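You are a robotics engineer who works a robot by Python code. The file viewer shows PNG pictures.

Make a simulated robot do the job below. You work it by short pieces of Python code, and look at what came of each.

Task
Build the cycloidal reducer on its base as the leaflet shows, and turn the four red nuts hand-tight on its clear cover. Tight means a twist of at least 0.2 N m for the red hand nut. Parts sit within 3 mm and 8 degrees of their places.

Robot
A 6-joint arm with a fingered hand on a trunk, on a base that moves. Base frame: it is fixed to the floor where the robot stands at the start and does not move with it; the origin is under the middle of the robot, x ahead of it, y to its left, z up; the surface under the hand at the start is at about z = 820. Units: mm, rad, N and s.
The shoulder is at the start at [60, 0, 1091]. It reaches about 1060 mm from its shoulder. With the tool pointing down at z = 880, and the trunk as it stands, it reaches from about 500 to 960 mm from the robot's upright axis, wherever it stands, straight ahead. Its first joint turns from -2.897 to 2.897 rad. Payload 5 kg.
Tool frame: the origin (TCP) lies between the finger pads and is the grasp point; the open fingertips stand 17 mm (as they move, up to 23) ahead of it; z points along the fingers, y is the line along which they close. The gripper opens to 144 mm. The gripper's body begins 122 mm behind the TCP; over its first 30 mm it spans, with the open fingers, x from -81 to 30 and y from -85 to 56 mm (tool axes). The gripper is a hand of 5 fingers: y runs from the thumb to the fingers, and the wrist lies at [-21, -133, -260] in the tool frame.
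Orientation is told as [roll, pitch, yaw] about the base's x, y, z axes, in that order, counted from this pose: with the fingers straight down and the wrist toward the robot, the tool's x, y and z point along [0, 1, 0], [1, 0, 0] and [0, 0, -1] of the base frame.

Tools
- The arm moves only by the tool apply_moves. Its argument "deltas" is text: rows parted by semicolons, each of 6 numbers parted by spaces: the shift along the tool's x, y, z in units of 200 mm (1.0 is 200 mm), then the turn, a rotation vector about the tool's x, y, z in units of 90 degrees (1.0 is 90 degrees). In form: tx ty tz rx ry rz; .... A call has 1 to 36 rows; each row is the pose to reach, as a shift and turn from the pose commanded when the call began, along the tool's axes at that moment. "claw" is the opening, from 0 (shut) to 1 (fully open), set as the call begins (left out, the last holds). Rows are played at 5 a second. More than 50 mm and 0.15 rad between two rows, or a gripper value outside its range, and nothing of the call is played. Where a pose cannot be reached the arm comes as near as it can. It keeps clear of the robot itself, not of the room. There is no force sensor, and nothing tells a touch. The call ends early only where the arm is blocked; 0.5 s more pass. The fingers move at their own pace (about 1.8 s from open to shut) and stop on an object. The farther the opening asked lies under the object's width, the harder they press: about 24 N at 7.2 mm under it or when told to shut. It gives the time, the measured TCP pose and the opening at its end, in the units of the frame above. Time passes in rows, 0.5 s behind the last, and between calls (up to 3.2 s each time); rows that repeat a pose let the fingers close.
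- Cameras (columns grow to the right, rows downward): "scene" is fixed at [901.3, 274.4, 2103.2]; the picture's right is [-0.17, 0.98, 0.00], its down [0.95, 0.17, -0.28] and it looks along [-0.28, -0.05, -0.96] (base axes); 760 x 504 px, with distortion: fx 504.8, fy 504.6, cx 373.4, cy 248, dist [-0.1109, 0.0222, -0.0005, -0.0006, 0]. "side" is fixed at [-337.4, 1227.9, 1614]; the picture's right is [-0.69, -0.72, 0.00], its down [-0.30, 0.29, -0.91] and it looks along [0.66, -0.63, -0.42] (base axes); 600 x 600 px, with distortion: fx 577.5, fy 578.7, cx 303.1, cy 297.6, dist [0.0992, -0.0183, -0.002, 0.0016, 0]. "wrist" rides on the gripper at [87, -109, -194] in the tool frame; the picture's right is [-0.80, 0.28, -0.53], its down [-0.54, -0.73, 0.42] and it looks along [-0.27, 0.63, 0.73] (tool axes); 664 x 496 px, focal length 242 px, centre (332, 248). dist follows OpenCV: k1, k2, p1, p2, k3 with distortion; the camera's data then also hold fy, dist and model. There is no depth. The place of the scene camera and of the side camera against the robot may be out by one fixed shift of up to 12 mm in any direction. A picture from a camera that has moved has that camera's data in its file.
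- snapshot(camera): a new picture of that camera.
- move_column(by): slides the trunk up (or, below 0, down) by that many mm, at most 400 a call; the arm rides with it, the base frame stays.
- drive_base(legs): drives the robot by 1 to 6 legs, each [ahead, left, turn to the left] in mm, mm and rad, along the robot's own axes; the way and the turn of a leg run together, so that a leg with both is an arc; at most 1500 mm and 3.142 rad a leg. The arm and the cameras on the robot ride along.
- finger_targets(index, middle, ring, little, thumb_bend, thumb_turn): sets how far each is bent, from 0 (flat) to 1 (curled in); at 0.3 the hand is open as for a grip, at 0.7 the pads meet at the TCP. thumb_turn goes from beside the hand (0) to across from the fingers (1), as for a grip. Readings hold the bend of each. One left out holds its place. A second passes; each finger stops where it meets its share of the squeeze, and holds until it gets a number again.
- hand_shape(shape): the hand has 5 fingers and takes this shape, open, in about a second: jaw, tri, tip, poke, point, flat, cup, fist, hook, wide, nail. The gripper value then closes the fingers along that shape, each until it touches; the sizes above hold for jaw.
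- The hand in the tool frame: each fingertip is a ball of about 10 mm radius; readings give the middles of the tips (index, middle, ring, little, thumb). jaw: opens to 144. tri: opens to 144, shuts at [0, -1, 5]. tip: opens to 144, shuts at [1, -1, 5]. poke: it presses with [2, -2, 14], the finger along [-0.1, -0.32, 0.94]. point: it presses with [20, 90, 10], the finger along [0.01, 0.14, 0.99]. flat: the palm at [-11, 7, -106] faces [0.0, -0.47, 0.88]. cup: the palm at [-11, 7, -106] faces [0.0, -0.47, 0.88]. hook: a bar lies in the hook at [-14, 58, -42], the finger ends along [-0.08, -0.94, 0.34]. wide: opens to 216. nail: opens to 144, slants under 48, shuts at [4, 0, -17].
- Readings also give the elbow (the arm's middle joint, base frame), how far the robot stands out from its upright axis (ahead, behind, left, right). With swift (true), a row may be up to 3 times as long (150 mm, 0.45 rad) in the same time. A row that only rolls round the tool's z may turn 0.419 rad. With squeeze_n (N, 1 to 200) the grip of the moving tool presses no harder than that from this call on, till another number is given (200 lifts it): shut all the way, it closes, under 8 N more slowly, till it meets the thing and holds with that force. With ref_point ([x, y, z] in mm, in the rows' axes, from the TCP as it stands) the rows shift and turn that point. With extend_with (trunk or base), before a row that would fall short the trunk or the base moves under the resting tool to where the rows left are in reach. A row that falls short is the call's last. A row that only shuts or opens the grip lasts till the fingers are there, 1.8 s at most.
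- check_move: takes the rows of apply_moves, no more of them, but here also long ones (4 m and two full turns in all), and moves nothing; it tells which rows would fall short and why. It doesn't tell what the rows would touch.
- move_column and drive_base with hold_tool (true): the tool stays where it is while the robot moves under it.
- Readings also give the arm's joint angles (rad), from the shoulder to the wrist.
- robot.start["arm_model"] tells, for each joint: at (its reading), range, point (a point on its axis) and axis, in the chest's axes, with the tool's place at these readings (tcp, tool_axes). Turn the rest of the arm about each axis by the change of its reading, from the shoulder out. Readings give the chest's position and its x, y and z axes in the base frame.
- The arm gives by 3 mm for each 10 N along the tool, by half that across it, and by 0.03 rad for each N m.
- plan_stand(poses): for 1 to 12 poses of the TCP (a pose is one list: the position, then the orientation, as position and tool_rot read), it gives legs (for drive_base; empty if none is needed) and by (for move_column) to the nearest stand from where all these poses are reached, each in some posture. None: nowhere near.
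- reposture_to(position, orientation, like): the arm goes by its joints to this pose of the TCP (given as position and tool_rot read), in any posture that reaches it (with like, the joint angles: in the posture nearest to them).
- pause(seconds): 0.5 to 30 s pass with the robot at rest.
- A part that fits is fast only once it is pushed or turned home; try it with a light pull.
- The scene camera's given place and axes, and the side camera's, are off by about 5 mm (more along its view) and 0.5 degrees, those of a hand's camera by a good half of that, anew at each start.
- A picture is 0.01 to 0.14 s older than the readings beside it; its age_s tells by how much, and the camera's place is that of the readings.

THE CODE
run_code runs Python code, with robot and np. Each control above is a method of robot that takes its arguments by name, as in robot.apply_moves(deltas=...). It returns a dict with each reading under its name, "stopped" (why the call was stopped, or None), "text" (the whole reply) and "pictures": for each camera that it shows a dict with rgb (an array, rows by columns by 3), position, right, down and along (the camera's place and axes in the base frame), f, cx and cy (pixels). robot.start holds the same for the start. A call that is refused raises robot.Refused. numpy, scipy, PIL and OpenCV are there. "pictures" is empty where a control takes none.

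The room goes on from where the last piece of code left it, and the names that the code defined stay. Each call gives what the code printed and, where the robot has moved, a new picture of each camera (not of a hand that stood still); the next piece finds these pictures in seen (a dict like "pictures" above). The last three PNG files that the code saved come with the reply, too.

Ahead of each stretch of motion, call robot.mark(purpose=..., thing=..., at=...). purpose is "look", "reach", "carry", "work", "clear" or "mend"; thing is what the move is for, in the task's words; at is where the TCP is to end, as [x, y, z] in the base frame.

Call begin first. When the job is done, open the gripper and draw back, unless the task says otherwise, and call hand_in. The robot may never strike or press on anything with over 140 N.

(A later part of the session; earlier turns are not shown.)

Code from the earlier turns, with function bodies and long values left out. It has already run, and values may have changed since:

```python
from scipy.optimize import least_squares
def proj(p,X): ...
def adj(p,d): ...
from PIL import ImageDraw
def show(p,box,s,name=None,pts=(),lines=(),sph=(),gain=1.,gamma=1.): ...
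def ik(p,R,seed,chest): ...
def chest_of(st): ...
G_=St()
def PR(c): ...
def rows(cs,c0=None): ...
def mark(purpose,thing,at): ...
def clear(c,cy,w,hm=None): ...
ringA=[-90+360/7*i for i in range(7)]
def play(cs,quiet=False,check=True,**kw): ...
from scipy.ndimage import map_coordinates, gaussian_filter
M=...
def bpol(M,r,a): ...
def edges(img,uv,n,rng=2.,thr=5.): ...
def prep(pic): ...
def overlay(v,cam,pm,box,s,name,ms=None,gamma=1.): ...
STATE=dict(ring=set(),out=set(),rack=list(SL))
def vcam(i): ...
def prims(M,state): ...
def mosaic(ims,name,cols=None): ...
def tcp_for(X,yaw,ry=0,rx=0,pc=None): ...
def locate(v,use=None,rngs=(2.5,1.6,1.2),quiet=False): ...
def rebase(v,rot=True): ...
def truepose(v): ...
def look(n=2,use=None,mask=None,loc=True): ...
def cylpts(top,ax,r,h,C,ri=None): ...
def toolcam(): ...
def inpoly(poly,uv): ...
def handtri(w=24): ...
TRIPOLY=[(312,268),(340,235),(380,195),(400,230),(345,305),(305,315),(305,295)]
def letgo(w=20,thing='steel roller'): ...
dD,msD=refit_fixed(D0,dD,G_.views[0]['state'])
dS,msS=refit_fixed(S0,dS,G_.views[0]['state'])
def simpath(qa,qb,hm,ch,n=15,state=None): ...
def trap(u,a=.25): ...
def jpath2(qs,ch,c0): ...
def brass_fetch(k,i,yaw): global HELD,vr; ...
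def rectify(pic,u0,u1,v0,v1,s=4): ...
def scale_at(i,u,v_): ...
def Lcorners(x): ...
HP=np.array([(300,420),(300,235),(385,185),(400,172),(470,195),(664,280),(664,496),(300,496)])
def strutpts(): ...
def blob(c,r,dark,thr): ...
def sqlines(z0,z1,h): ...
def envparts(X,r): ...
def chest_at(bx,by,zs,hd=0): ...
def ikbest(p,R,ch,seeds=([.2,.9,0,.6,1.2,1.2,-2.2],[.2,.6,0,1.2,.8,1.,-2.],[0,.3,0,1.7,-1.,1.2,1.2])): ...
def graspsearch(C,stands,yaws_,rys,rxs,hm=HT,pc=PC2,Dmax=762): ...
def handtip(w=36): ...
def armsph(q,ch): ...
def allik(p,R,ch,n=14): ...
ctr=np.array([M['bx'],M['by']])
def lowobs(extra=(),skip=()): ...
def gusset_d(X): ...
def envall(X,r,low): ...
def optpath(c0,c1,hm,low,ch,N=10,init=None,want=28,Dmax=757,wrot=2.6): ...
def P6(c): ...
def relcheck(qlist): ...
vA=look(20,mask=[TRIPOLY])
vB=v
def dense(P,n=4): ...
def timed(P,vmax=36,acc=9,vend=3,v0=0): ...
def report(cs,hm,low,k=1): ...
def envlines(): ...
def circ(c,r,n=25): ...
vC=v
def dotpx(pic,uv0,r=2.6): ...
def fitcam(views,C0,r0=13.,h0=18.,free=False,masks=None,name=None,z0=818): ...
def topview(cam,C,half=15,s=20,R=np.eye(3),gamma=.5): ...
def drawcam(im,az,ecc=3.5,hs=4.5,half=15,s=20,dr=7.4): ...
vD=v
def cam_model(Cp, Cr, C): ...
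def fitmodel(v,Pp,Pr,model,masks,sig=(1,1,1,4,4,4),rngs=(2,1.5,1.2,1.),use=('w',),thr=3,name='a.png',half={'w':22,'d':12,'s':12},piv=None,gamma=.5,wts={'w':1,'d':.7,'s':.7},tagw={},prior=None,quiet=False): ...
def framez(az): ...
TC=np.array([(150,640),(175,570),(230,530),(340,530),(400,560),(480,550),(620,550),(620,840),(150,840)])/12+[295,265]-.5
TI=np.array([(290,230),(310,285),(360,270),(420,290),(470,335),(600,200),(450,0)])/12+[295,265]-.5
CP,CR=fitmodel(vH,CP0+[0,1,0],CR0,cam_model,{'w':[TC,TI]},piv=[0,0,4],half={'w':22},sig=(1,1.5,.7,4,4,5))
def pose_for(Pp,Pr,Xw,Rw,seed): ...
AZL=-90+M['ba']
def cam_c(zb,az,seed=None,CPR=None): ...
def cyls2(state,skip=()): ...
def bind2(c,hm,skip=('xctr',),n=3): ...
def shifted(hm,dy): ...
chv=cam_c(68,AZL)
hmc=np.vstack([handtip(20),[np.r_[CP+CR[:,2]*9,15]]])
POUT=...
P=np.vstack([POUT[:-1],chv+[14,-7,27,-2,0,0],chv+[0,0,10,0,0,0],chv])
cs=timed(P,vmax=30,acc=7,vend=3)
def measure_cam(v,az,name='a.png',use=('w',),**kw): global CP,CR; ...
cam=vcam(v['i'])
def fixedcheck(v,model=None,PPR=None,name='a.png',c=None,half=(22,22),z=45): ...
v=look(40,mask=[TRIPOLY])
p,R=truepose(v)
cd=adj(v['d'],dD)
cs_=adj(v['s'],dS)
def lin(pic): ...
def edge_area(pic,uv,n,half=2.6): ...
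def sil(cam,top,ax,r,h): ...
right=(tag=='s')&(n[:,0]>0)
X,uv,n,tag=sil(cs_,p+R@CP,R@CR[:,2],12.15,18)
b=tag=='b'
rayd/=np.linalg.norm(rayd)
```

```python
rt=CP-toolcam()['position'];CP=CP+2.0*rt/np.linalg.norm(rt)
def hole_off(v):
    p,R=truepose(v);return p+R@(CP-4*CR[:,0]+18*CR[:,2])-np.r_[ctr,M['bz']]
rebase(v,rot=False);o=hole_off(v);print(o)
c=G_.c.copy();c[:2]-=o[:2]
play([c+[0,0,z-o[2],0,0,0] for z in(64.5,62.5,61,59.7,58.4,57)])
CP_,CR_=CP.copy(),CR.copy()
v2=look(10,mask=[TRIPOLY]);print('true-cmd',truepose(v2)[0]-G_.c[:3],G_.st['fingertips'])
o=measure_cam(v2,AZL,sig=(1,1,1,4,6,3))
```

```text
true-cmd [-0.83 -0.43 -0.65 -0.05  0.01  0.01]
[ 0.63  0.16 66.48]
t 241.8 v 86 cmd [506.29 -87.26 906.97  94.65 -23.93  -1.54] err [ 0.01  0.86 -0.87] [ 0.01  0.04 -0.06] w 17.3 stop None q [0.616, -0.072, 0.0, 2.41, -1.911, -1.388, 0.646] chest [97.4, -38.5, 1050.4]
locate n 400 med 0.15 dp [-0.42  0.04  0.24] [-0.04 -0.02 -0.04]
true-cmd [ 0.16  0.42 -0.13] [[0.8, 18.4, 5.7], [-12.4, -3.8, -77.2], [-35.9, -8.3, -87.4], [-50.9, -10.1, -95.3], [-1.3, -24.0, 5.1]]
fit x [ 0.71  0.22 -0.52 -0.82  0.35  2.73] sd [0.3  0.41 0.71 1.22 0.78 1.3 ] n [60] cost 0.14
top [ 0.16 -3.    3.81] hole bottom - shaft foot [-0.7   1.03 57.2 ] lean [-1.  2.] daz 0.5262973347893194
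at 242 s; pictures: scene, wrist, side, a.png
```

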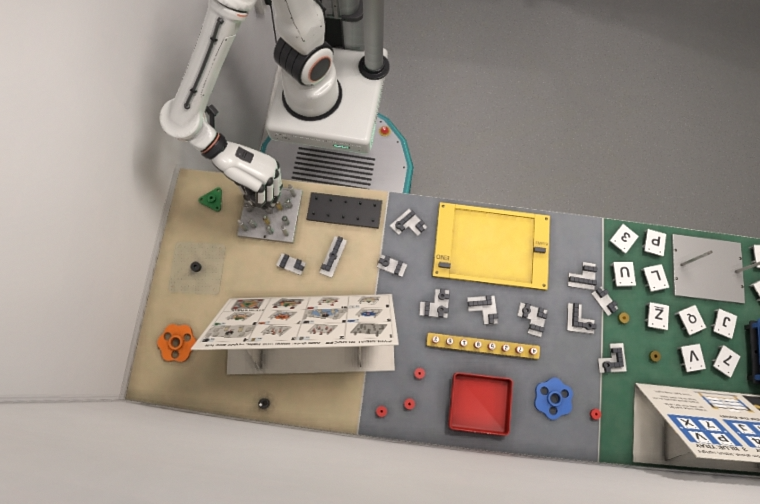

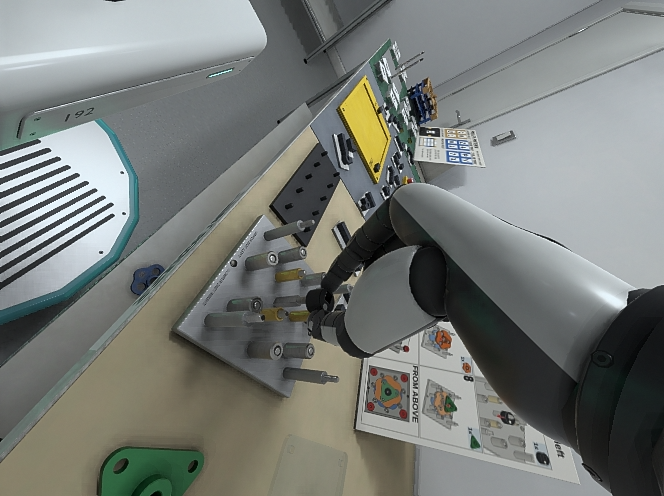

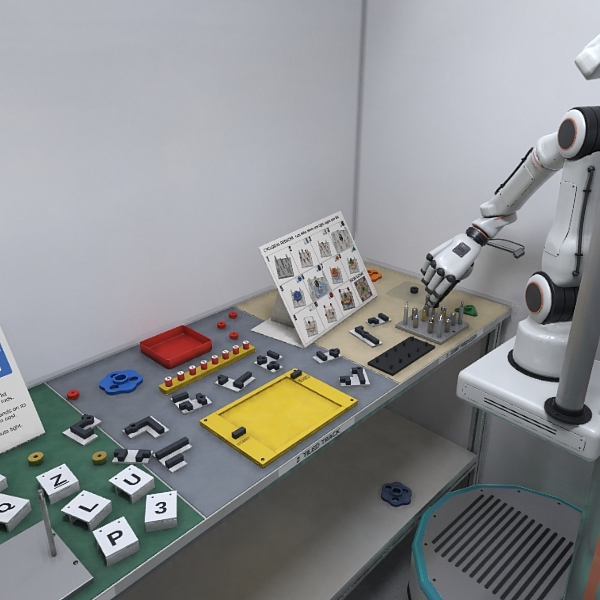

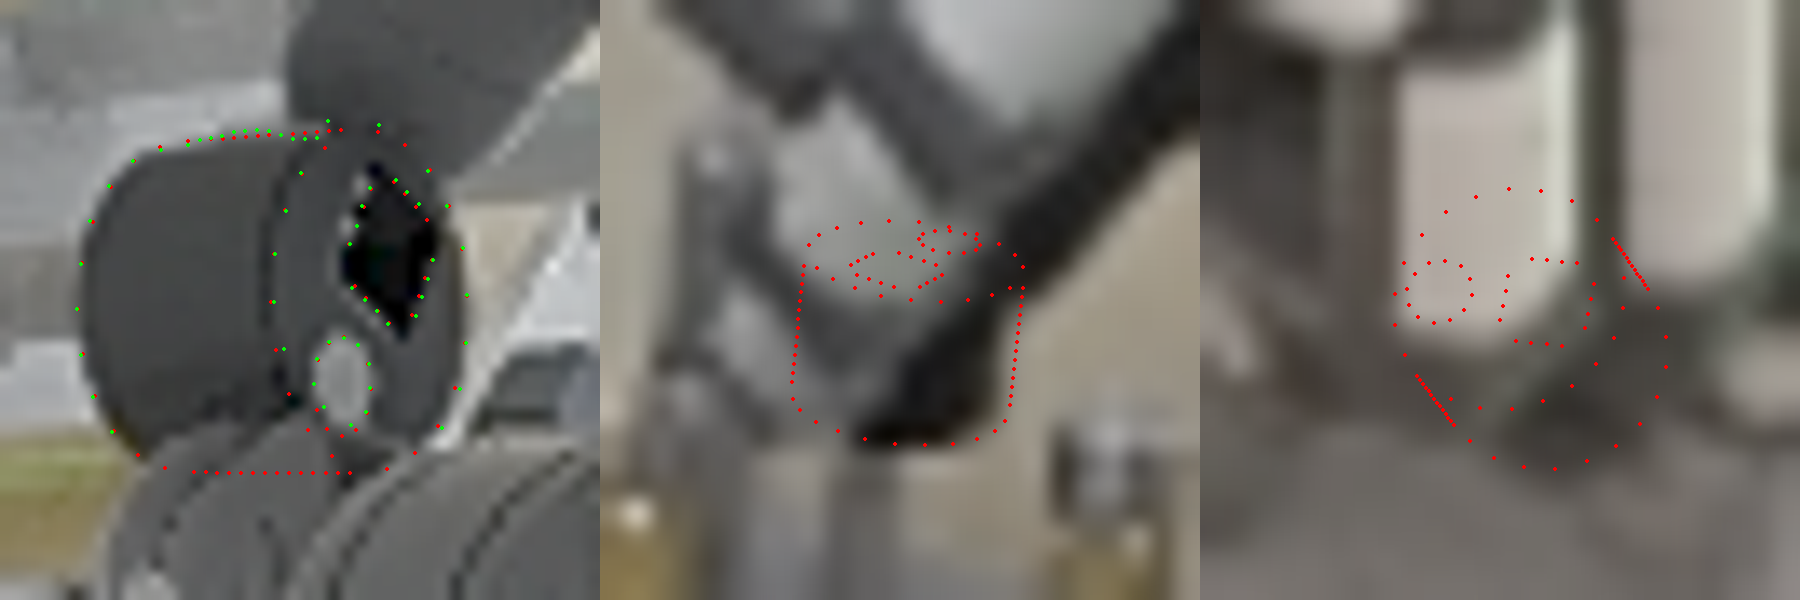

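```python
rebase(v2,rot=False);o=hole_off(v2)
c=G_.c.copy();c[:2]+=[.3,-.4];c[3]-=1.
play([G_.c+(c-G_.c)*min(1,(57-z)/10)+[0,0,z-o[2],0,0,0] for z in(55,51,46,41.5,38,36,34.5,33,32)])
v2=look(10,mask=[TRIPOLY]);print('true-cmd',truepose(v2)[0]-G_.c[:3],G_.st['fingertips'])
o=measure_cam(v2,AZL,sig=(1,1,1,4,6,3))
```

```text
true-cmd [ 0.16  0.42 -0.13 -0.04  0.05  0.  ]
t 243.9 v 87 cmd [506.75 -87.24 881.64  93.65 -23.93  -1.54] err [-0.45 -0.46  0.06] [-0.    0.21 -0.08] w 20.4 stop None q [0.62, -0.021, 0.0, 2.436, -1.902, -1.314, 0.564] chest [97.4, -38.5, 1050.4]
locate n 352 med 0.14 dp [-1.22  0.38 -0.24] [-0.02 -0.02  0.02]
true-cmd [-0.85 -0.3  -0.16] [[0.8, 18.4, 5.7], [-12.4, -3.8, -77.2], [-35.9, -8.3, -87.4], [-50.9, -10.1, -95.3], [-0.3, -23.4, 3.1]]
fit x [-0.02  0.12 -0.37 -0.66 -3.74 -3.64] sd [0.3  0.41 0.73 1.31 1.05 1.62] n [56] cost 0.21
top [ 0.39 -2.82  3.33] hole bottom - shaft foot [-0.71  0.27 32.14] lean [2.77 1.47] daz 3.097813470002677
at 244 s; pictures: scene, wrist, side, a.png
```

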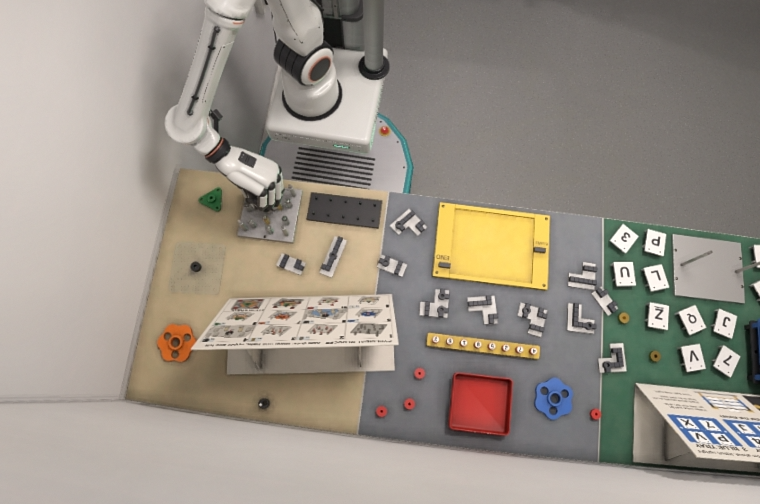

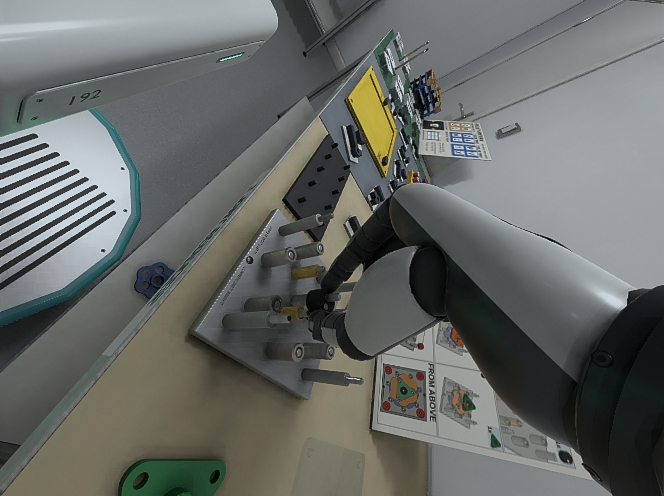

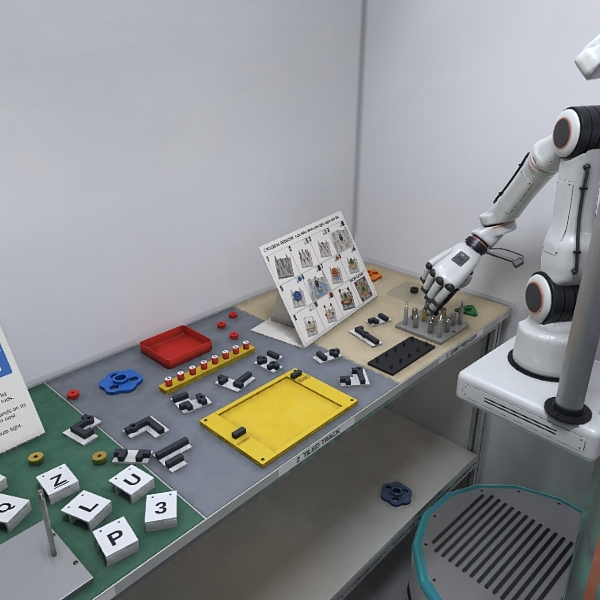

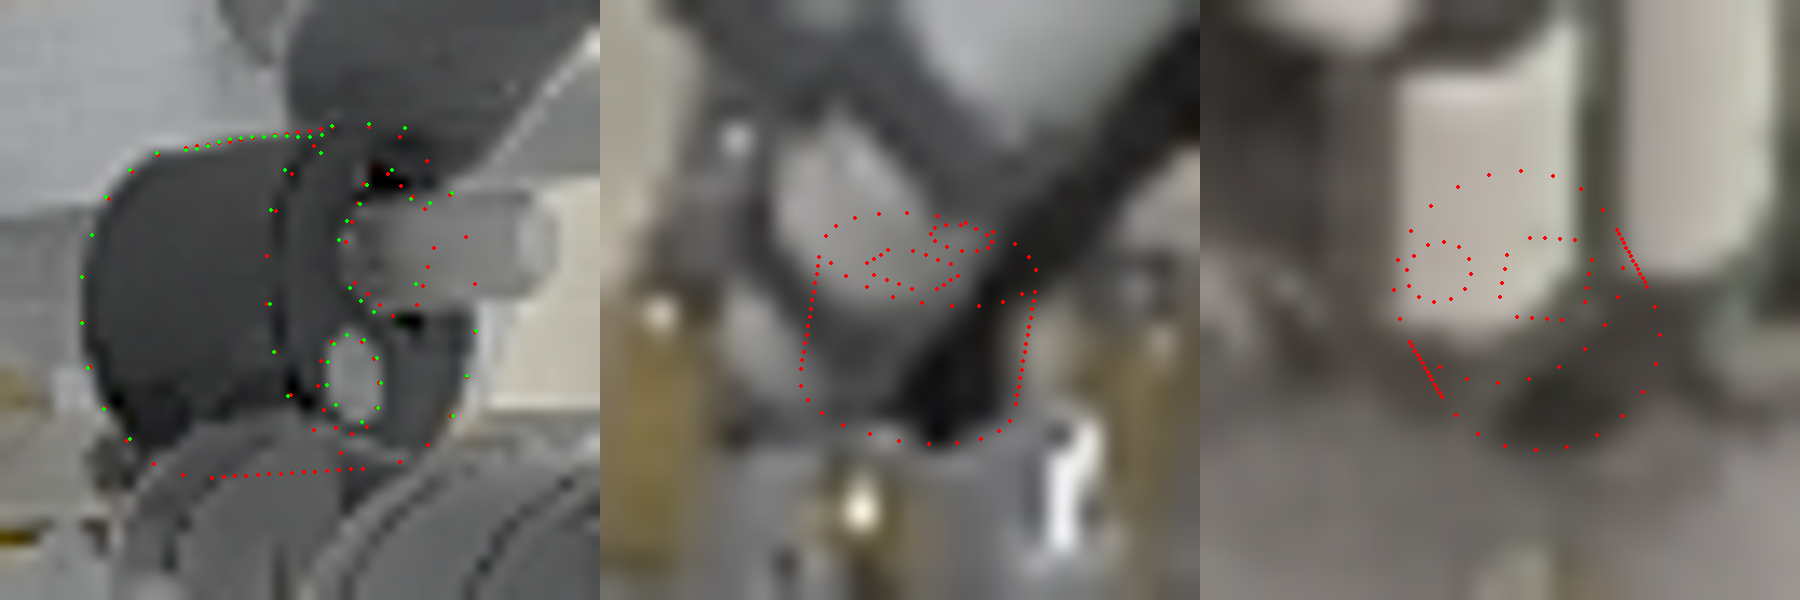

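```python
letgo(28,'lower cam');print(G_.st['fingertips'])
v3=look(8,mask=[TRIPOLY]);cam=vcam(v3['i']);F=framez(AZL)
def drawmodel(cam,model,Xw,Rw,half=40,s=11,gamma=.6,c=None):
    X,T,tag=model(np.array(Xw),Rw,cam['position']);uv=proj(cam,X[tag!='x']);c0=(uv.mean(0) if c is None else np.array(c)).round().astype(int);box=(c0[0]-half,c0[1]-half,c0[0]+half,c0[1]+half);im=show(cam,box,s,gamma=gamma);d=ImageDraw.Draw(im)
    for u in (uv+.5-box[:2])*s: d.ellipse([u[0]-1.3,u[1]-1.3,u[0]+1.3,u[1]+1.3],fill=(255,0,0))
    return im
Xw=np.r_[ctr+4*F[:2,0],M['bz']+18]
mosaic([drawmodel(cam,cam_model,Xw,F),drawmodel(adj(v3['s'],dS),cam_model,Xw,F,half=20,s=22)],'a.png')
```

```text
t 245.2 v 88 cmd [506.75 -87.24 881.64  93.65 -23.93  -1.54] err [-0.45 -0.56  0.16] [-0.    0.21 -0.08] w 28.9 stop None q [0.62, -0.021, 0.0, 2.436, -1.902, -1.314, 0.564] chest [97.4, -38.5, 1050.4]
[[-0.5, 23.2, 6.3], [-11.7, -6.1, -70.3], [-35.7, -8.3, -84.4], [-51.8, -10.6, -93.5], [-0.9, -25.4, 4.1]]
locate n 349 med 0.15 dp [-1.22  0.34 -0.29] [-0.03 -0.02  0.02]
at 245 s; pictures: scene, wrist, side, a.png
```

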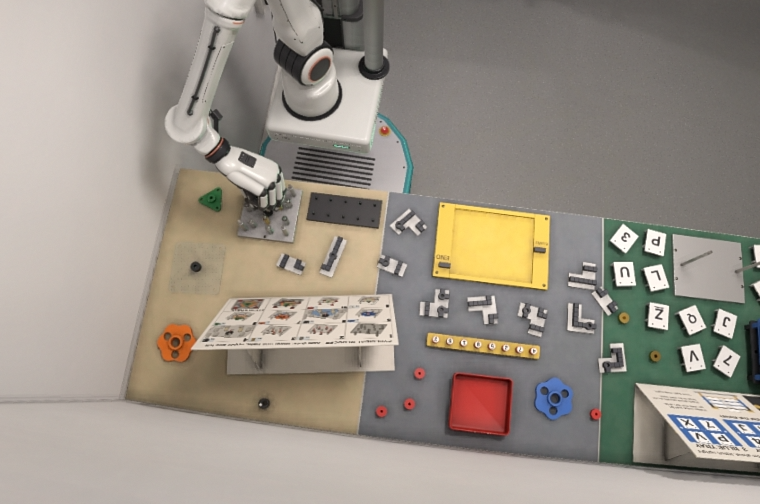

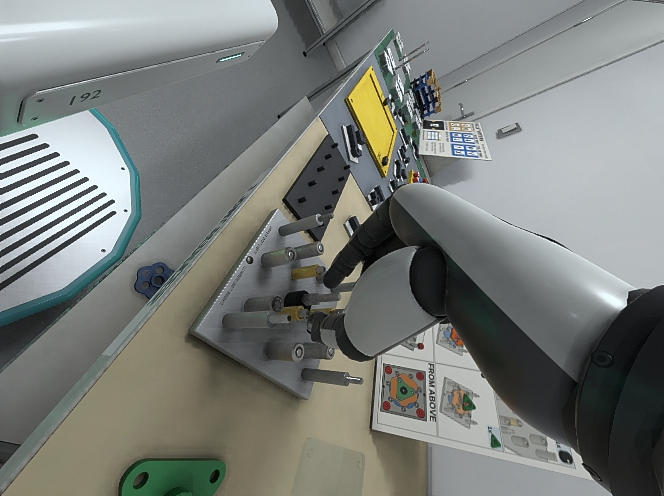

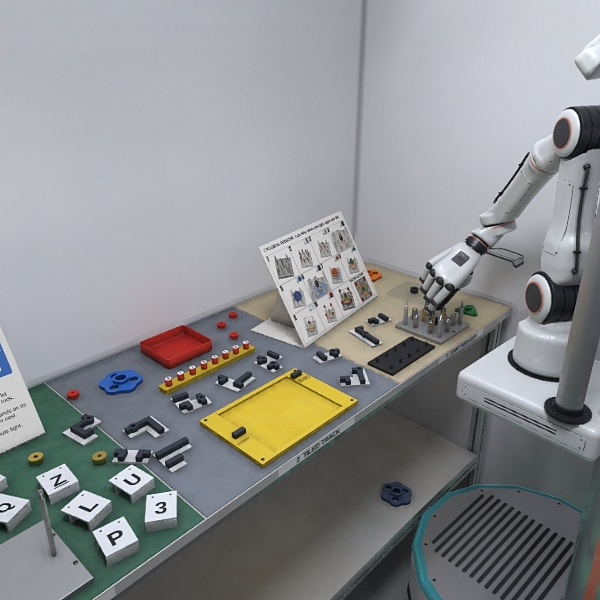

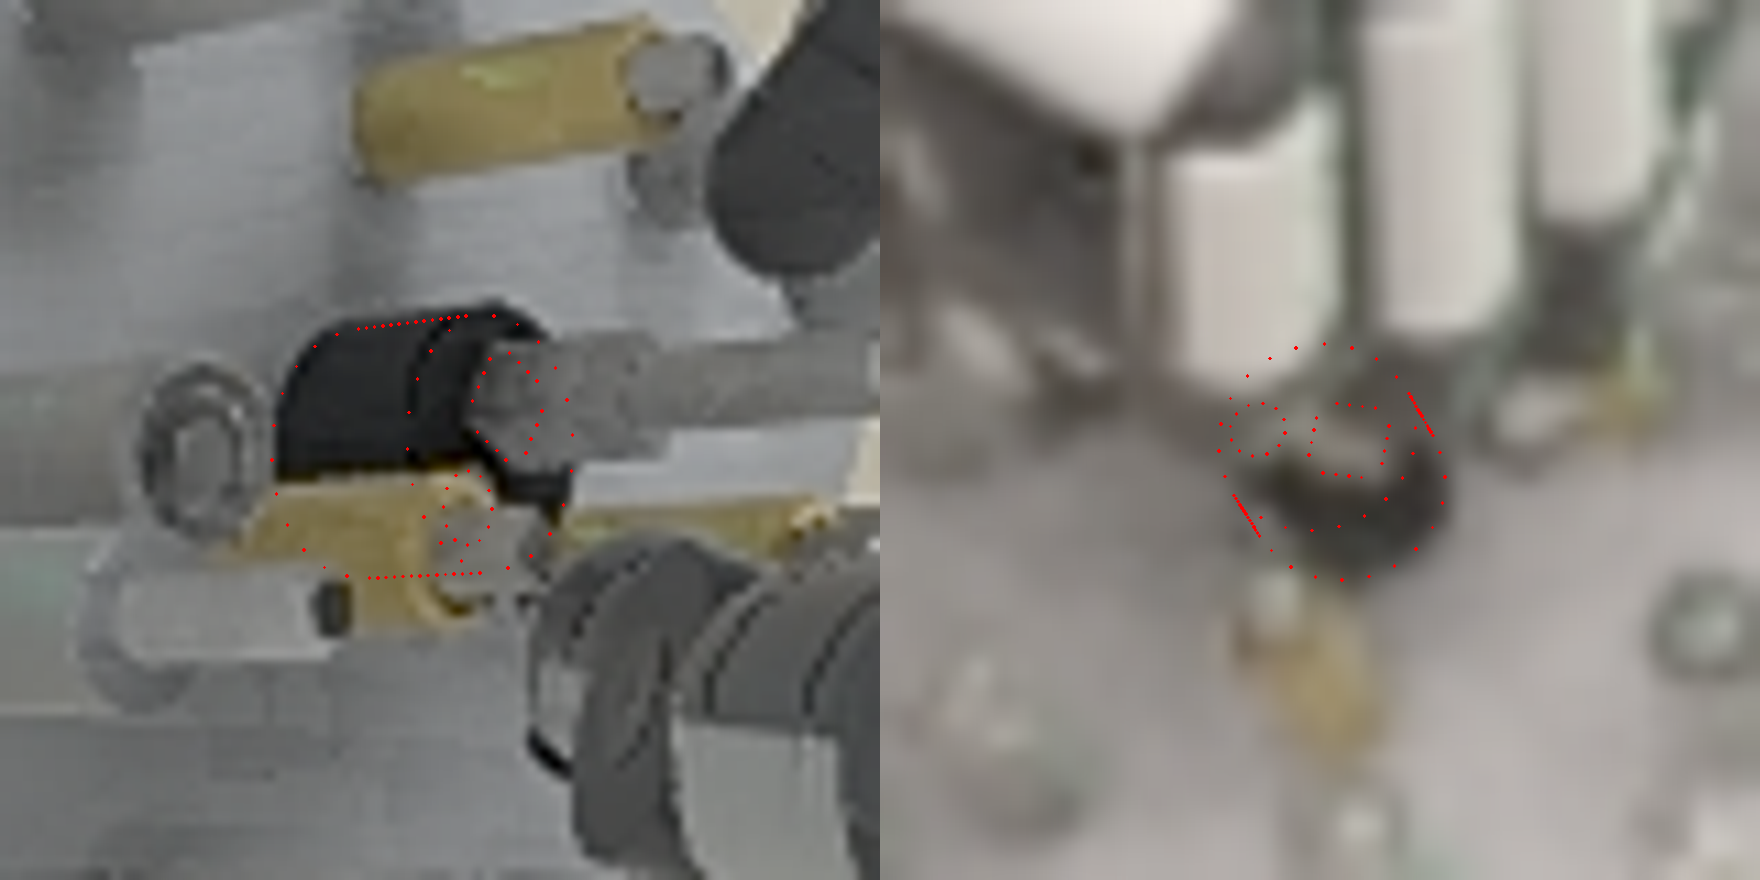

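```python
rebase(v3,rot=False)
STATE['extra']['xcam']=('cyl',*(ctr+4*framez(AZL)[:2,0]),12.15,M['bz'],M['bz']+18)
def cyc(n=180,R=56.,Rr=8.,e=4.,N=7):
    t=np.linspace(0,2*np.pi,n,endpoint=False);psi=np.arctan2(np.sin((1-N)*t),R/(e*N)-np.cos((1-N)*t))
    x=R*np.cos(t)-Rr*np.cos(t+psi)-e*np.cos(N*t);y=-R*np.sin(t)+Rr*np.sin(t+psi)+e*np.sin(N*t)
    return np.c_[x,-y]   # valley at angle 0
print(np.hypot(*cyc().T).min(),np.hypot(*cyc().T).max(),cyc()[0])
ims=[topview(vcam(vC['i']),[890,-245,826],half=70,s=5,gamma=.7),topview(vcam(vB['i']),[890,-245,826],half=70,s=5,gamma=.7),topview(adj(vA['s'],dS),[890,-245,826],half=70,s=5,gamma=.8),
     topview(adj(vA['s'],dS),[866,716,826],half=70,s=5,gamma=.8),topview(vcam(57),[890,-245,826],half=70,s=5,gamma=.7),show(vcam(vC['i']),(90,360,270,496),3.9,gamma=.7)]
mosaic(ims,'a.png',3)
```

```text
true-cmd [-0.82 -0.38 -0.11 -0.08  0.12 -0.03]
44.0 52.00000000000001 [44. -0.]
at 245 s; pictures: none, as the robot has not moved
```

```python
import os;print(os.getcwd(),[i.size for i in ims],os.path.getsize('a.png'))
mosaic([i.resize((560,int(560*i.height/i.width))) for i in ims],'b.png',3)
```

```text
/workdir/runs/start0 [(700, 700), (700, 700), (700, 700), (700, 700), (700, 700), (702, 530)] 1401295
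at 245 s; pictures: b.png
```

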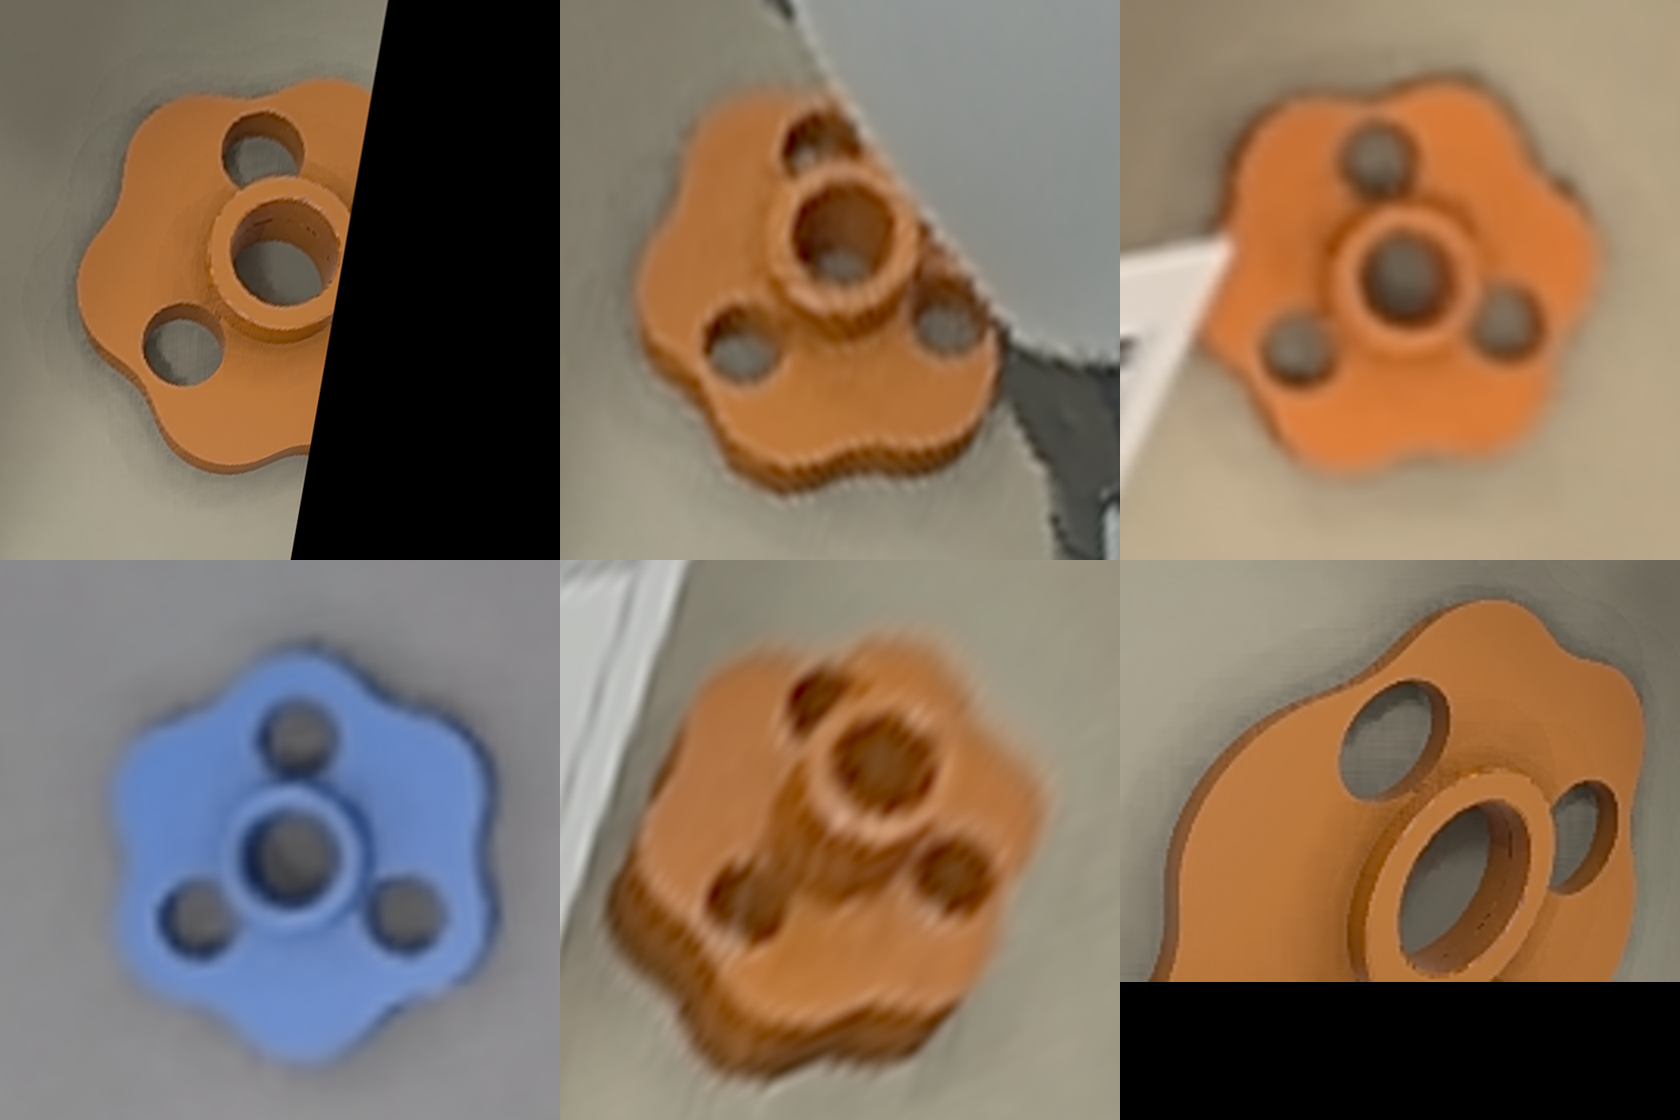

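```python
DP=dict(th=8.,off=.5,hr=10.9,hub=18.,hh=18.,bore=12.6)
PROF=cyc(96);_pn=np.roll(PROF,-1,0)-np.roll(PROF,1,0);_pn/=np.linalg.norm(_pn,axis=1,keepdims=True);PT_=_pn;PN_=np.c_[_pn[:,1],-_pn[:,0]];PN_*=np.sign((PN_*PROF).sum(1))[:,None]
def rot2(a): a=np.radians(a);return np.array([[np.cos(a),-np.sin(a)],[np.sin(a),np.cos(a)]])
def disc_model_for(kind,D=None):
    # frame: origin at the hub's top centre, columns u (to hole 0), w, down
    def model(Pp,Pr,C):
        d_=D or DP;Rm=rot2(30 if kind=='blue' else 0);Cl=(C-Pp)@Pr;X=[];T=[];tag=[];zt=d_['hh']-d_['th']
        Q=(PROF-PN_*d_['off'])@Rm.T;N=PN_@Rm.T;Tt=PT_@Rm.T
        def add(xy,z,tt,tg): X.append(np.c_[xy,np.full(len(xy),z)]);T.append(np.c_[tt,np.zeros(len(xy))]);tag.extend(tg)
        def hid(xy,z):
            s=np.linspace(0,1,8)[:,None,None];k=(z-0)/(z-Cl[2]);P=xy[None]+(Cl[:2]-xy)[None]*k*s;return (np.linalg.norm(P,axis=-1)<d_['hub']+1.2).any(0)
        face=((Cl[:2]-Q)*N).sum(1)/np.linalg.norm(Cl[:2]-Q,axis=1)
        add(Q,zt,Tt,np.where(hid(Q,zt),'x',np.where(face<-.1,'o','f')));add(Q,d_['hh'],Tt,np.where(face>.25,'b','x'))
        a=np.linspace(0,2*np.pi,24,endpoint=False);U=np.c_[np.cos(a),np.sin(a)];V=np.c_[-np.sin(a),np.cos(a)]
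        for j in range(3):
            xy=30*np.array([np.cos(j*2*np.pi/3),np.sin(j*2*np.pi/3)])+d_['hr']*U;add(xy,zt,V,np.where(hid(xy,zt),'x','h'))
        add(d_['hub']*U,0,V,['u']*24);add(d_['bore']*U,0,V,['i']*24)
        return Pp+np.vstack(X)@Pr.T,np.vstack(T)@Pr.T,np.array(tag)
    return model
def fitflat(obs,mk,x0,sig,rngs=(4,3,2,1.4,1.),thr=5,tagw={'f':.4}):
    x=np.array(x0,float)
    for rng in rngs:
        O=[]
        for cam,pic,masks,wt in obs:
            X,T,tag=mk(x,cam['position']);uv=proj(cam,X);t=proj(cam,X+.2*T)-uv;t/=np.linalg.norm(t,axis=1,keepdims=True);n=np.c_[-t[:,1],t[:,0]]
            px=np.linalg.norm(proj(cam,X+T)-uv,axis=1).mean()
            e,g,good=edges(prep(pic),uv,n,max(1.,rng*min(1,px/1.2)),thr);good&=(tag!='x')&(uv[:,0]>5)&(uv[:,0]<pic['rgb'].shape[1]-6)&(uv[:,1]>5)&(uv[:,1]<pic['rgb'].shape[0]-6)
            for m in masks: good&=~inpoly(np.array(m),uv)
            O.append((cam,good,e[good],n[good],wt*np.array([tagw.get(a,1) for a in tag[good]])))
        s=least_squares(lambda x:np.r_[np.concatenate([((proj(c,mk(x,c['position'])[0][ok])-e)*n).sum(1)*w/.3 for c,ok,e,n,w in O]),(x-x0)/np.array(sig)],x,loss='cauchy');x=s.x
    print('fit',x,'med',np.median(np.abs(s.fun)).round(2),[int(o[1].sum()) for o in O]);return x
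def mkO(x,C,kind='orange'):
    D=dict(zip(('th','off','hr','hub','hh','bore'),x[3:9]));return disc_model_for(kind,D)(np.array([x[0],x[1],818+D['hh']]),framez(x[2]),C)
obs=[(vcam(vC['i']),vC['w'],[HP],1),(vcam(vB['i']),vB['w'],[HP+[8,0]],1),(vcam(57),G_.views[57]['w'],[],1),(vcam(68),G_.views[68]['w'],[],1)]
xO=fitflat(obs,mkO,[891.5,-245.5,10,8,.5,10.6,18,18,12.6],[5,5,5,2,1,1,2,2,1],rngs=(5,4,3,2,1.4,1.))
DP=dict(zip(('th','off','hr','hub','hh','bore'),xO[3:9]));print(DP)
mosaic([drawmodel(vcam(vC['i']),disc_model_for('orange'),[xO[0],xO[1],818+DP['hh']],framez(xO[2]),half=85,s=5,c=(180,430)),drawmodel(vcam(68),disc_model_for('orange'),[xO[0],xO[1],818+DP['hh']],framez(xO[2]),half=34,s=12.5)],'a.png')
```

```text
fit [ 891.65 -244.7     7.52    8.25    0.91   10.27   18.33   16.85   12.91] med 0.6 [145, 0, 237, 239]
{'th': np.float64(8.247294562541198), 'off': np.float64(0.9130355895992848), 'hr': np.float64(10.2696018139617), 'hub': np.float64(18.331201449569388), 'hh': np.float64(16.85324854186602), 'bore': np.float64(12.909411217428188)}
at 245 s; pictures: a.png
```

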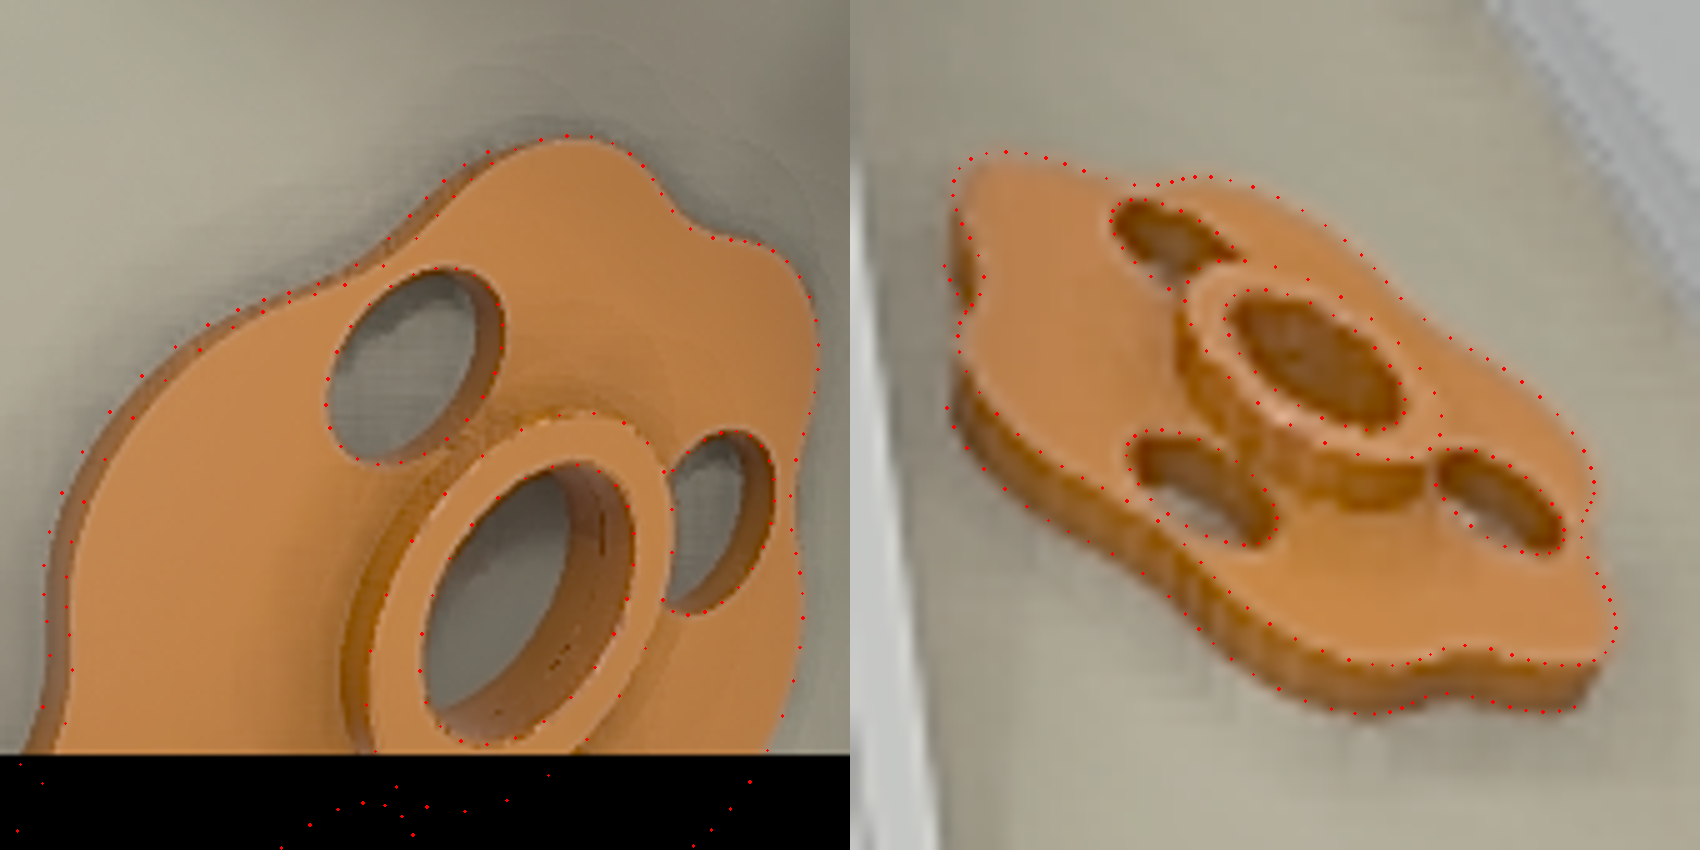

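```python
def setprof(e):
    global PROF,PT_,PN_
    PROF=cyc(96,e=e);PT_=np.roll(PROF,-1,0)-np.roll(PROF,1,0);PT_/=np.linalg.norm(PT_,axis=1,keepdims=True);PN_=np.c_[PT_[:,1],-PT_[:,0]];PN_*=np.sign((PN_*PROF).sum(1))[:,None]
def mkO2(x,C): setprof(x[9]);return mkO(x,C)
obs=[(vcam(vC['i']),vC['w'],[HP],1),(vcam(57),G_.views[57]['w'],[],.7),(vcam(68),G_.views[68]['w'],[],.7)]
xO=fitflat(obs,mkO2,np.r_[xO[:9],3.7],[5,5,5,2,1,1,2,2,1,1],rngs=(2,1.4,1.))
xO1=fitflat(obs[:1],mkO2,xO,[5,5,5,.3,1,1,2,2,1,1],rngs=(2,1.4,1.))
ECC=3.5;setprof(ECC);DP=dict(th=8.,off=.75,hr=10.35,hub=18.3,hh=17.,bore=12.85)
mkB=lambda x,C:disc_model_for('blue')(np.array([x[0],x[1],818+DP['hh']]),framez(x[2]),C)
S_=adj(vA['s'],dS);D_=adj(vA['d'],dD)
xs=fitflat([(S_,vA['s'],[],1)],mkB,[862,713,-1],[8,8,8],rngs=(6,5,4,3));xd=fitflat([(D_,vA['d'],[],1)],mkB,xs,[8,8,8],rngs=(8,6,4,3))
xo=fitflat([(S_,vA['s'],[],1)],lambda x,C:disc_model_for('orange')(np.array([x[0],x[1],818+DP['hh']]),framez(x[2]),C),xO[:3],[8,8,8],rngs=(6,5,4,3))
mosaic([drawmodel(S_,disc_model_for('blue'),[*xs[:2],835],framez(xs[2]),half=28,s=15,gamma=.8),drawmodel(D_,disc_model_for('blue'),[*xd[:2],835],framez(xd[2]),half=28,s=15,gamma=.8)],'a.png')
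print(ringA)
```

```text
fit [ 891.84 -244.68    7.58    8.22    0.8    10.34   18.33   16.64   12.93    3.45] med 0.36 [158, 236, 240]
fit [ 891.91 -244.66    7.61    8.17    0.81   10.38   18.34   16.52   12.96    3.46] med 0.26 [159]
fit [861.46 710.56   1.23] med 0.48 [248]
fit [863.3  711.5    0.95] med 0.44 [241]
fit [ 890.19 -243.47    7.61] med 0.44 [234]
[-90.0, -38.57142857142857, 12.857142857142861, 64.28571428571428, 115.71428571428572, 167.14285714285717, 218.57142857142856]
at 245 s; pictures: a.png
```

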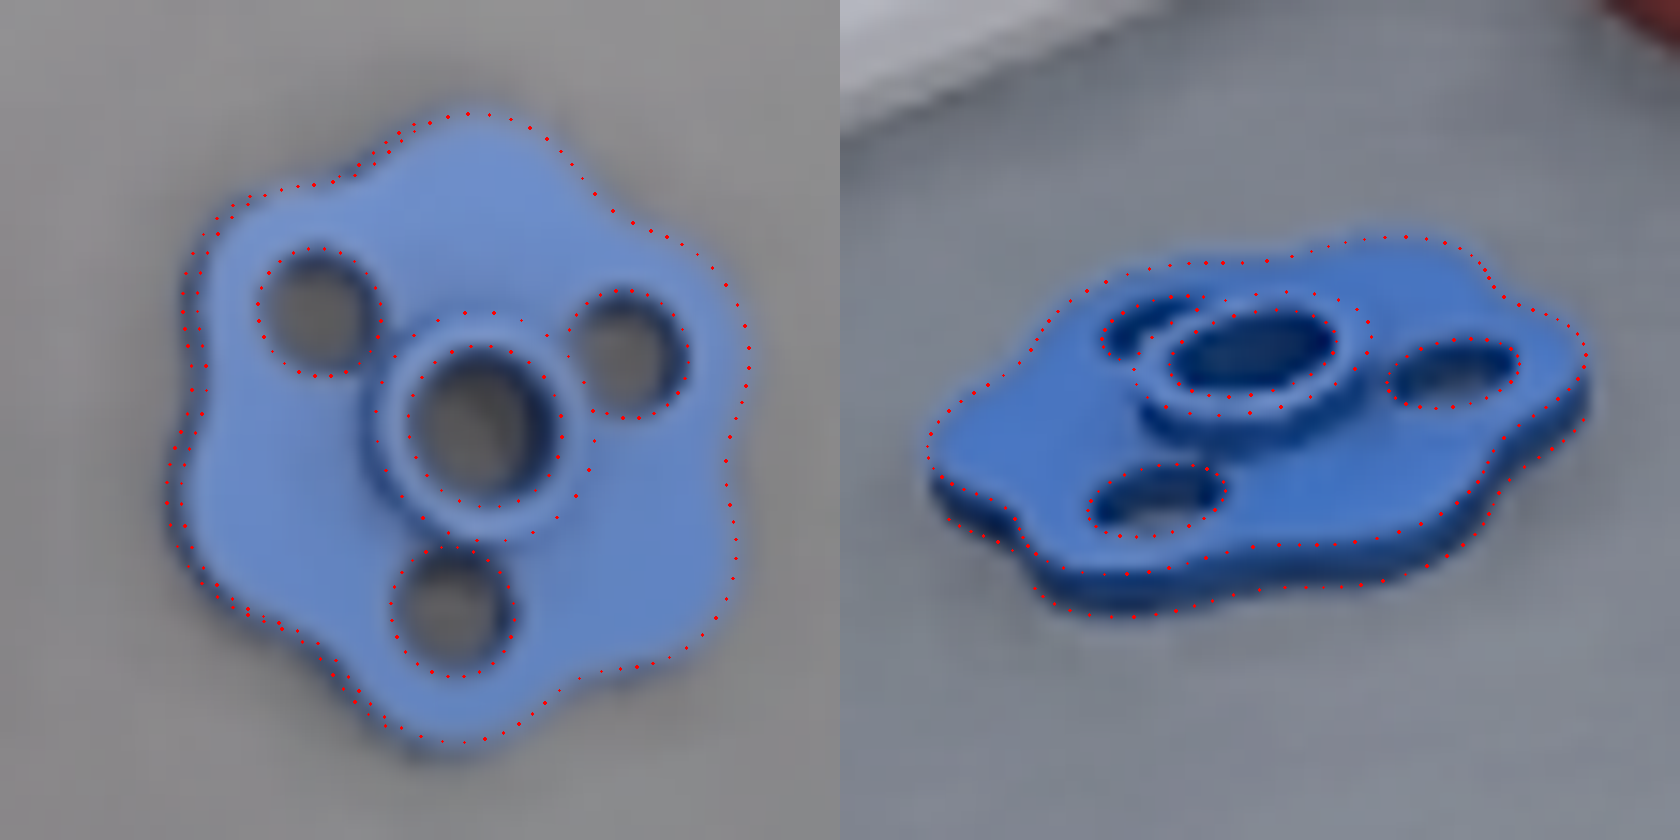

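```python
BLUE=np.array([862.5,711.,1.1]);ORANGE=xO[:2].copy();ORAZ=xO[2]
PD=np.array([0,1.1,0.])
gb=tcp_for(np.r_[BLUE[:2],826+19.8],BLUE[2]+6.7,0,1.5,PD);hb=gb+[0,0,40,0,0,0]
ch=chest_of(G_.st);cl=G_.c+[0,0,62,0,0,0];qa,_=ik(*PR(cl),np.array(G_.st['joint angles']),ch)
CH2=chest_at(70,270,1050.5);print(allik(*PR(gb),CH2));qb,e=ik(*PR(hb),[-.6,.9,0,1.,-.8,1.,.6],CH2);print(qa,qb,e)
simpath(qa,qb,handtri(60),CH2,n=13)
for t_ in np.linspace(0,1,7):
    A=armsph(qa+(qb-qa)*t_,CH2);print(envall(A[:,:3],A[:,3],lowobs()).min(1)[:4].round(),end=' ')
cpl=tcp_for(np.r_[ctr+ECC*framez(AZL)[:2,0],M['bz']+33+19.8],9.4,0,1.5,PD);print(allik(*PR(cpl),CH2),allik(*PR(cpl),chest_at(95,-40,1050)))
```

```text
[array([-0.59,  1.05,  0.  ,  0.83,  2.98, -0.86, -2.25]), array([-0.59,  1.05,  0.  ,  0.83, -0.61,  0.86,  0.44])]
[ 0.62 -0.15  0.    2.38 -1.9  -1.47  0.77] [-0.59  1.01  0.    0.79 -0.61  0.93  0.38] 1.5158245029548805e-15
0.0 [480. 220. 944.] z [ 0.4   0.05 -0.91] x [-0.91 -0.05 -0.41] env 203.0 cyl 194.0 tab 95.0
0.08 [583. 214. 969.] z [ 0.52 -0.01 -0.86] x [-0.85  0.07 -0.52] env 124.0 cyl 192.0 tab 120.0
0.17 [680. 214. 997.] z [ 0.6  -0.08 -0.79] x [-0.77  0.2  -0.6 ] env 54.0 cyl 225.0 tab 148.0
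0.25 [ 766.  223. 1023.] z [ 0.66 -0.13 -0.74] x [-0.68  0.32 -0.66] env -8.0 cyl 262.0 tab 174.0
0.33 [ 840.  239. 1045.] z [ 0.68 -0.19 -0.71] x [-0.58  0.45 -0.68] env -14.0 cyl 299.0 tab 193.0
0.42 [ 901.  264. 1058.] z [ 0.68 -0.23 -0.7 ] x [-0.49  0.57 -0.66] env -14.0 cyl 351.0 tab 203.0
0.5 [ 948.  298. 1061.] z [ 0.65 -0.26 -0.71] x [-0.4   0.68 -0.61] env 12.0 cyl 393.0 tab 202.0
0.58 [ 979.  343. 1052.] z [ 0.6  -0.27 -0.76] x [-0.33  0.78 -0.54] env 2.0 cyl 440.0 tab 191.0
0.67 [ 994.  398. 1032.] z [ 0.52 -0.25 -0.81] x [-0.27  0.86 -0.44] env -19.0 cyl 491.0 tab 170.0
0.75 [ 991.  464. 1002.] z [ 0.43 -0.21 -0.88] x [-0.22  0.92 -0.33] env -24.0 cyl 544.0 tab 142.0
0.83 [969. 540. 965.] z [ 0.3  -0.15 -0.94] x [-0.18  0.96 -0.21] env -13.0 cyl 599.0 tab 108.0
0.92 [926. 624. 925.] z [ 0.15 -0.08 -0.99] x [-0.16  0.98 -0.1 ] env 17.0 cyl 653.0 tab 73.0
1.0 [861. 711. 886.] z [-0.03 -0.   -1.  ] x [-0.14  0.99 -0.  ] env 69.0 cyl 707.0 tab 39.0
[410. 603. 417. 414.] [327. 496. 432. 331.] [234. 392. 485. 245.] [152. 304. 573. 189.] [119. 244. 619. 206.] [194. 223. 681. 294.] [319. 244. 751. 406.] [array([ 1.01,  0.28,  0.  ,  1.99, -2.05, -0.93,  1.63]), array([ 1.01,  0.28,  0.  ,  1.99,  0.6 ,  0.93, -2.  ])] [array([ 0.38, -0.33,  0.  ,  2.66, -2.15, -0.47,  1.97]), array([ 0.38, -0.33,  0.  ,  2.66,  0.75,  0.47, -1.41])]
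at 245 s; pictures: none, as the robot has not moved
```

```python
cm=np.array([610,110,965,15,0,0.]);qm,e=ik(*PR(cm),[-.3,0,0,2.2,-.1,.4,0],ch);print(qm,e)
cl=G_.c+[0,0,48,0,0,0];qa,_=ik(*PR(cl),np.array(G_.st['joint angles']),ch)
n=18;ts=trap(np.linspace(0,1,n+1)[1:],.22);ql=[qa+(qm-qa)*t_ for t_ in ts];cj=jpath2(ql,ch,cl)
cs=[G_.c+[0,0,z,0,0,0] for z in(4,13,26,39)]+cj;report(cs,handtip(30),lowobs(skip=('asm',)));print([round(clear(c,list(cyls2(STATE).values()),0,handtip(30))) for c in cs],np.round([q[5] for q in ql],2))
print(robot.check_move(deltas=rows(cs))['text'][:100])
# after the drive
c1=cm+[-28,310,0,0,0,0];P=np.array([c1,[720,590,925,10,0,1],hb+[-12,-10,12,0,0,0],hb]);cs2=timed(P);print([int(envall(PR(c)[0]+handtri(100)[:,:3]@PR(c)[1].T,handtri(100)[:,3],lowobs()).min()) for c in [c1]+cs2])
print([int(envall(PR(c)[0]+handtri(144)[:,:3]@PR(c)[1].T,handtri(144)[:,3],lowobs()).min()) for c in np.linspace(cm,c1,6)])
```

```text
[-0.27 -0.19  0.    2.31 -0.13  0.44 -0.08] 3.2103905866395507e-15
[24, 28, 34, 42, 45, 33, 38, 72, 105, 108, 93, 83, 75, 71, 68, 68, 71, 77, 87, 98, 105, 108] steps [46.05  0.14]
[4, 8, 12, 21, 31, 36, 40, 75, 108, 137, 161, 172, 181, 181, 172, 157, 138, 117, 111, 119, 129, 133] [-1.42 -1.37 -1.28 -1.17 -1.03 -0.9  -0.77 -0.63 -0.5  -0.37 -0.23 -0.1   0.03  0.17  0.29  0.37  0.42  0.44]
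every row is in reach
fingertips at the last pose, as now bent (base frame): [[634.0, 117.0, 959.0],
[131, 130, 126, 121, 114, 106, 100, 94, 91, 89, 89, 88, 84, 76, 66, 56, 50, 47]
[59, 53, 47, 49, 90, 131]
at 245 s; pictures: scene, wrist, side
```

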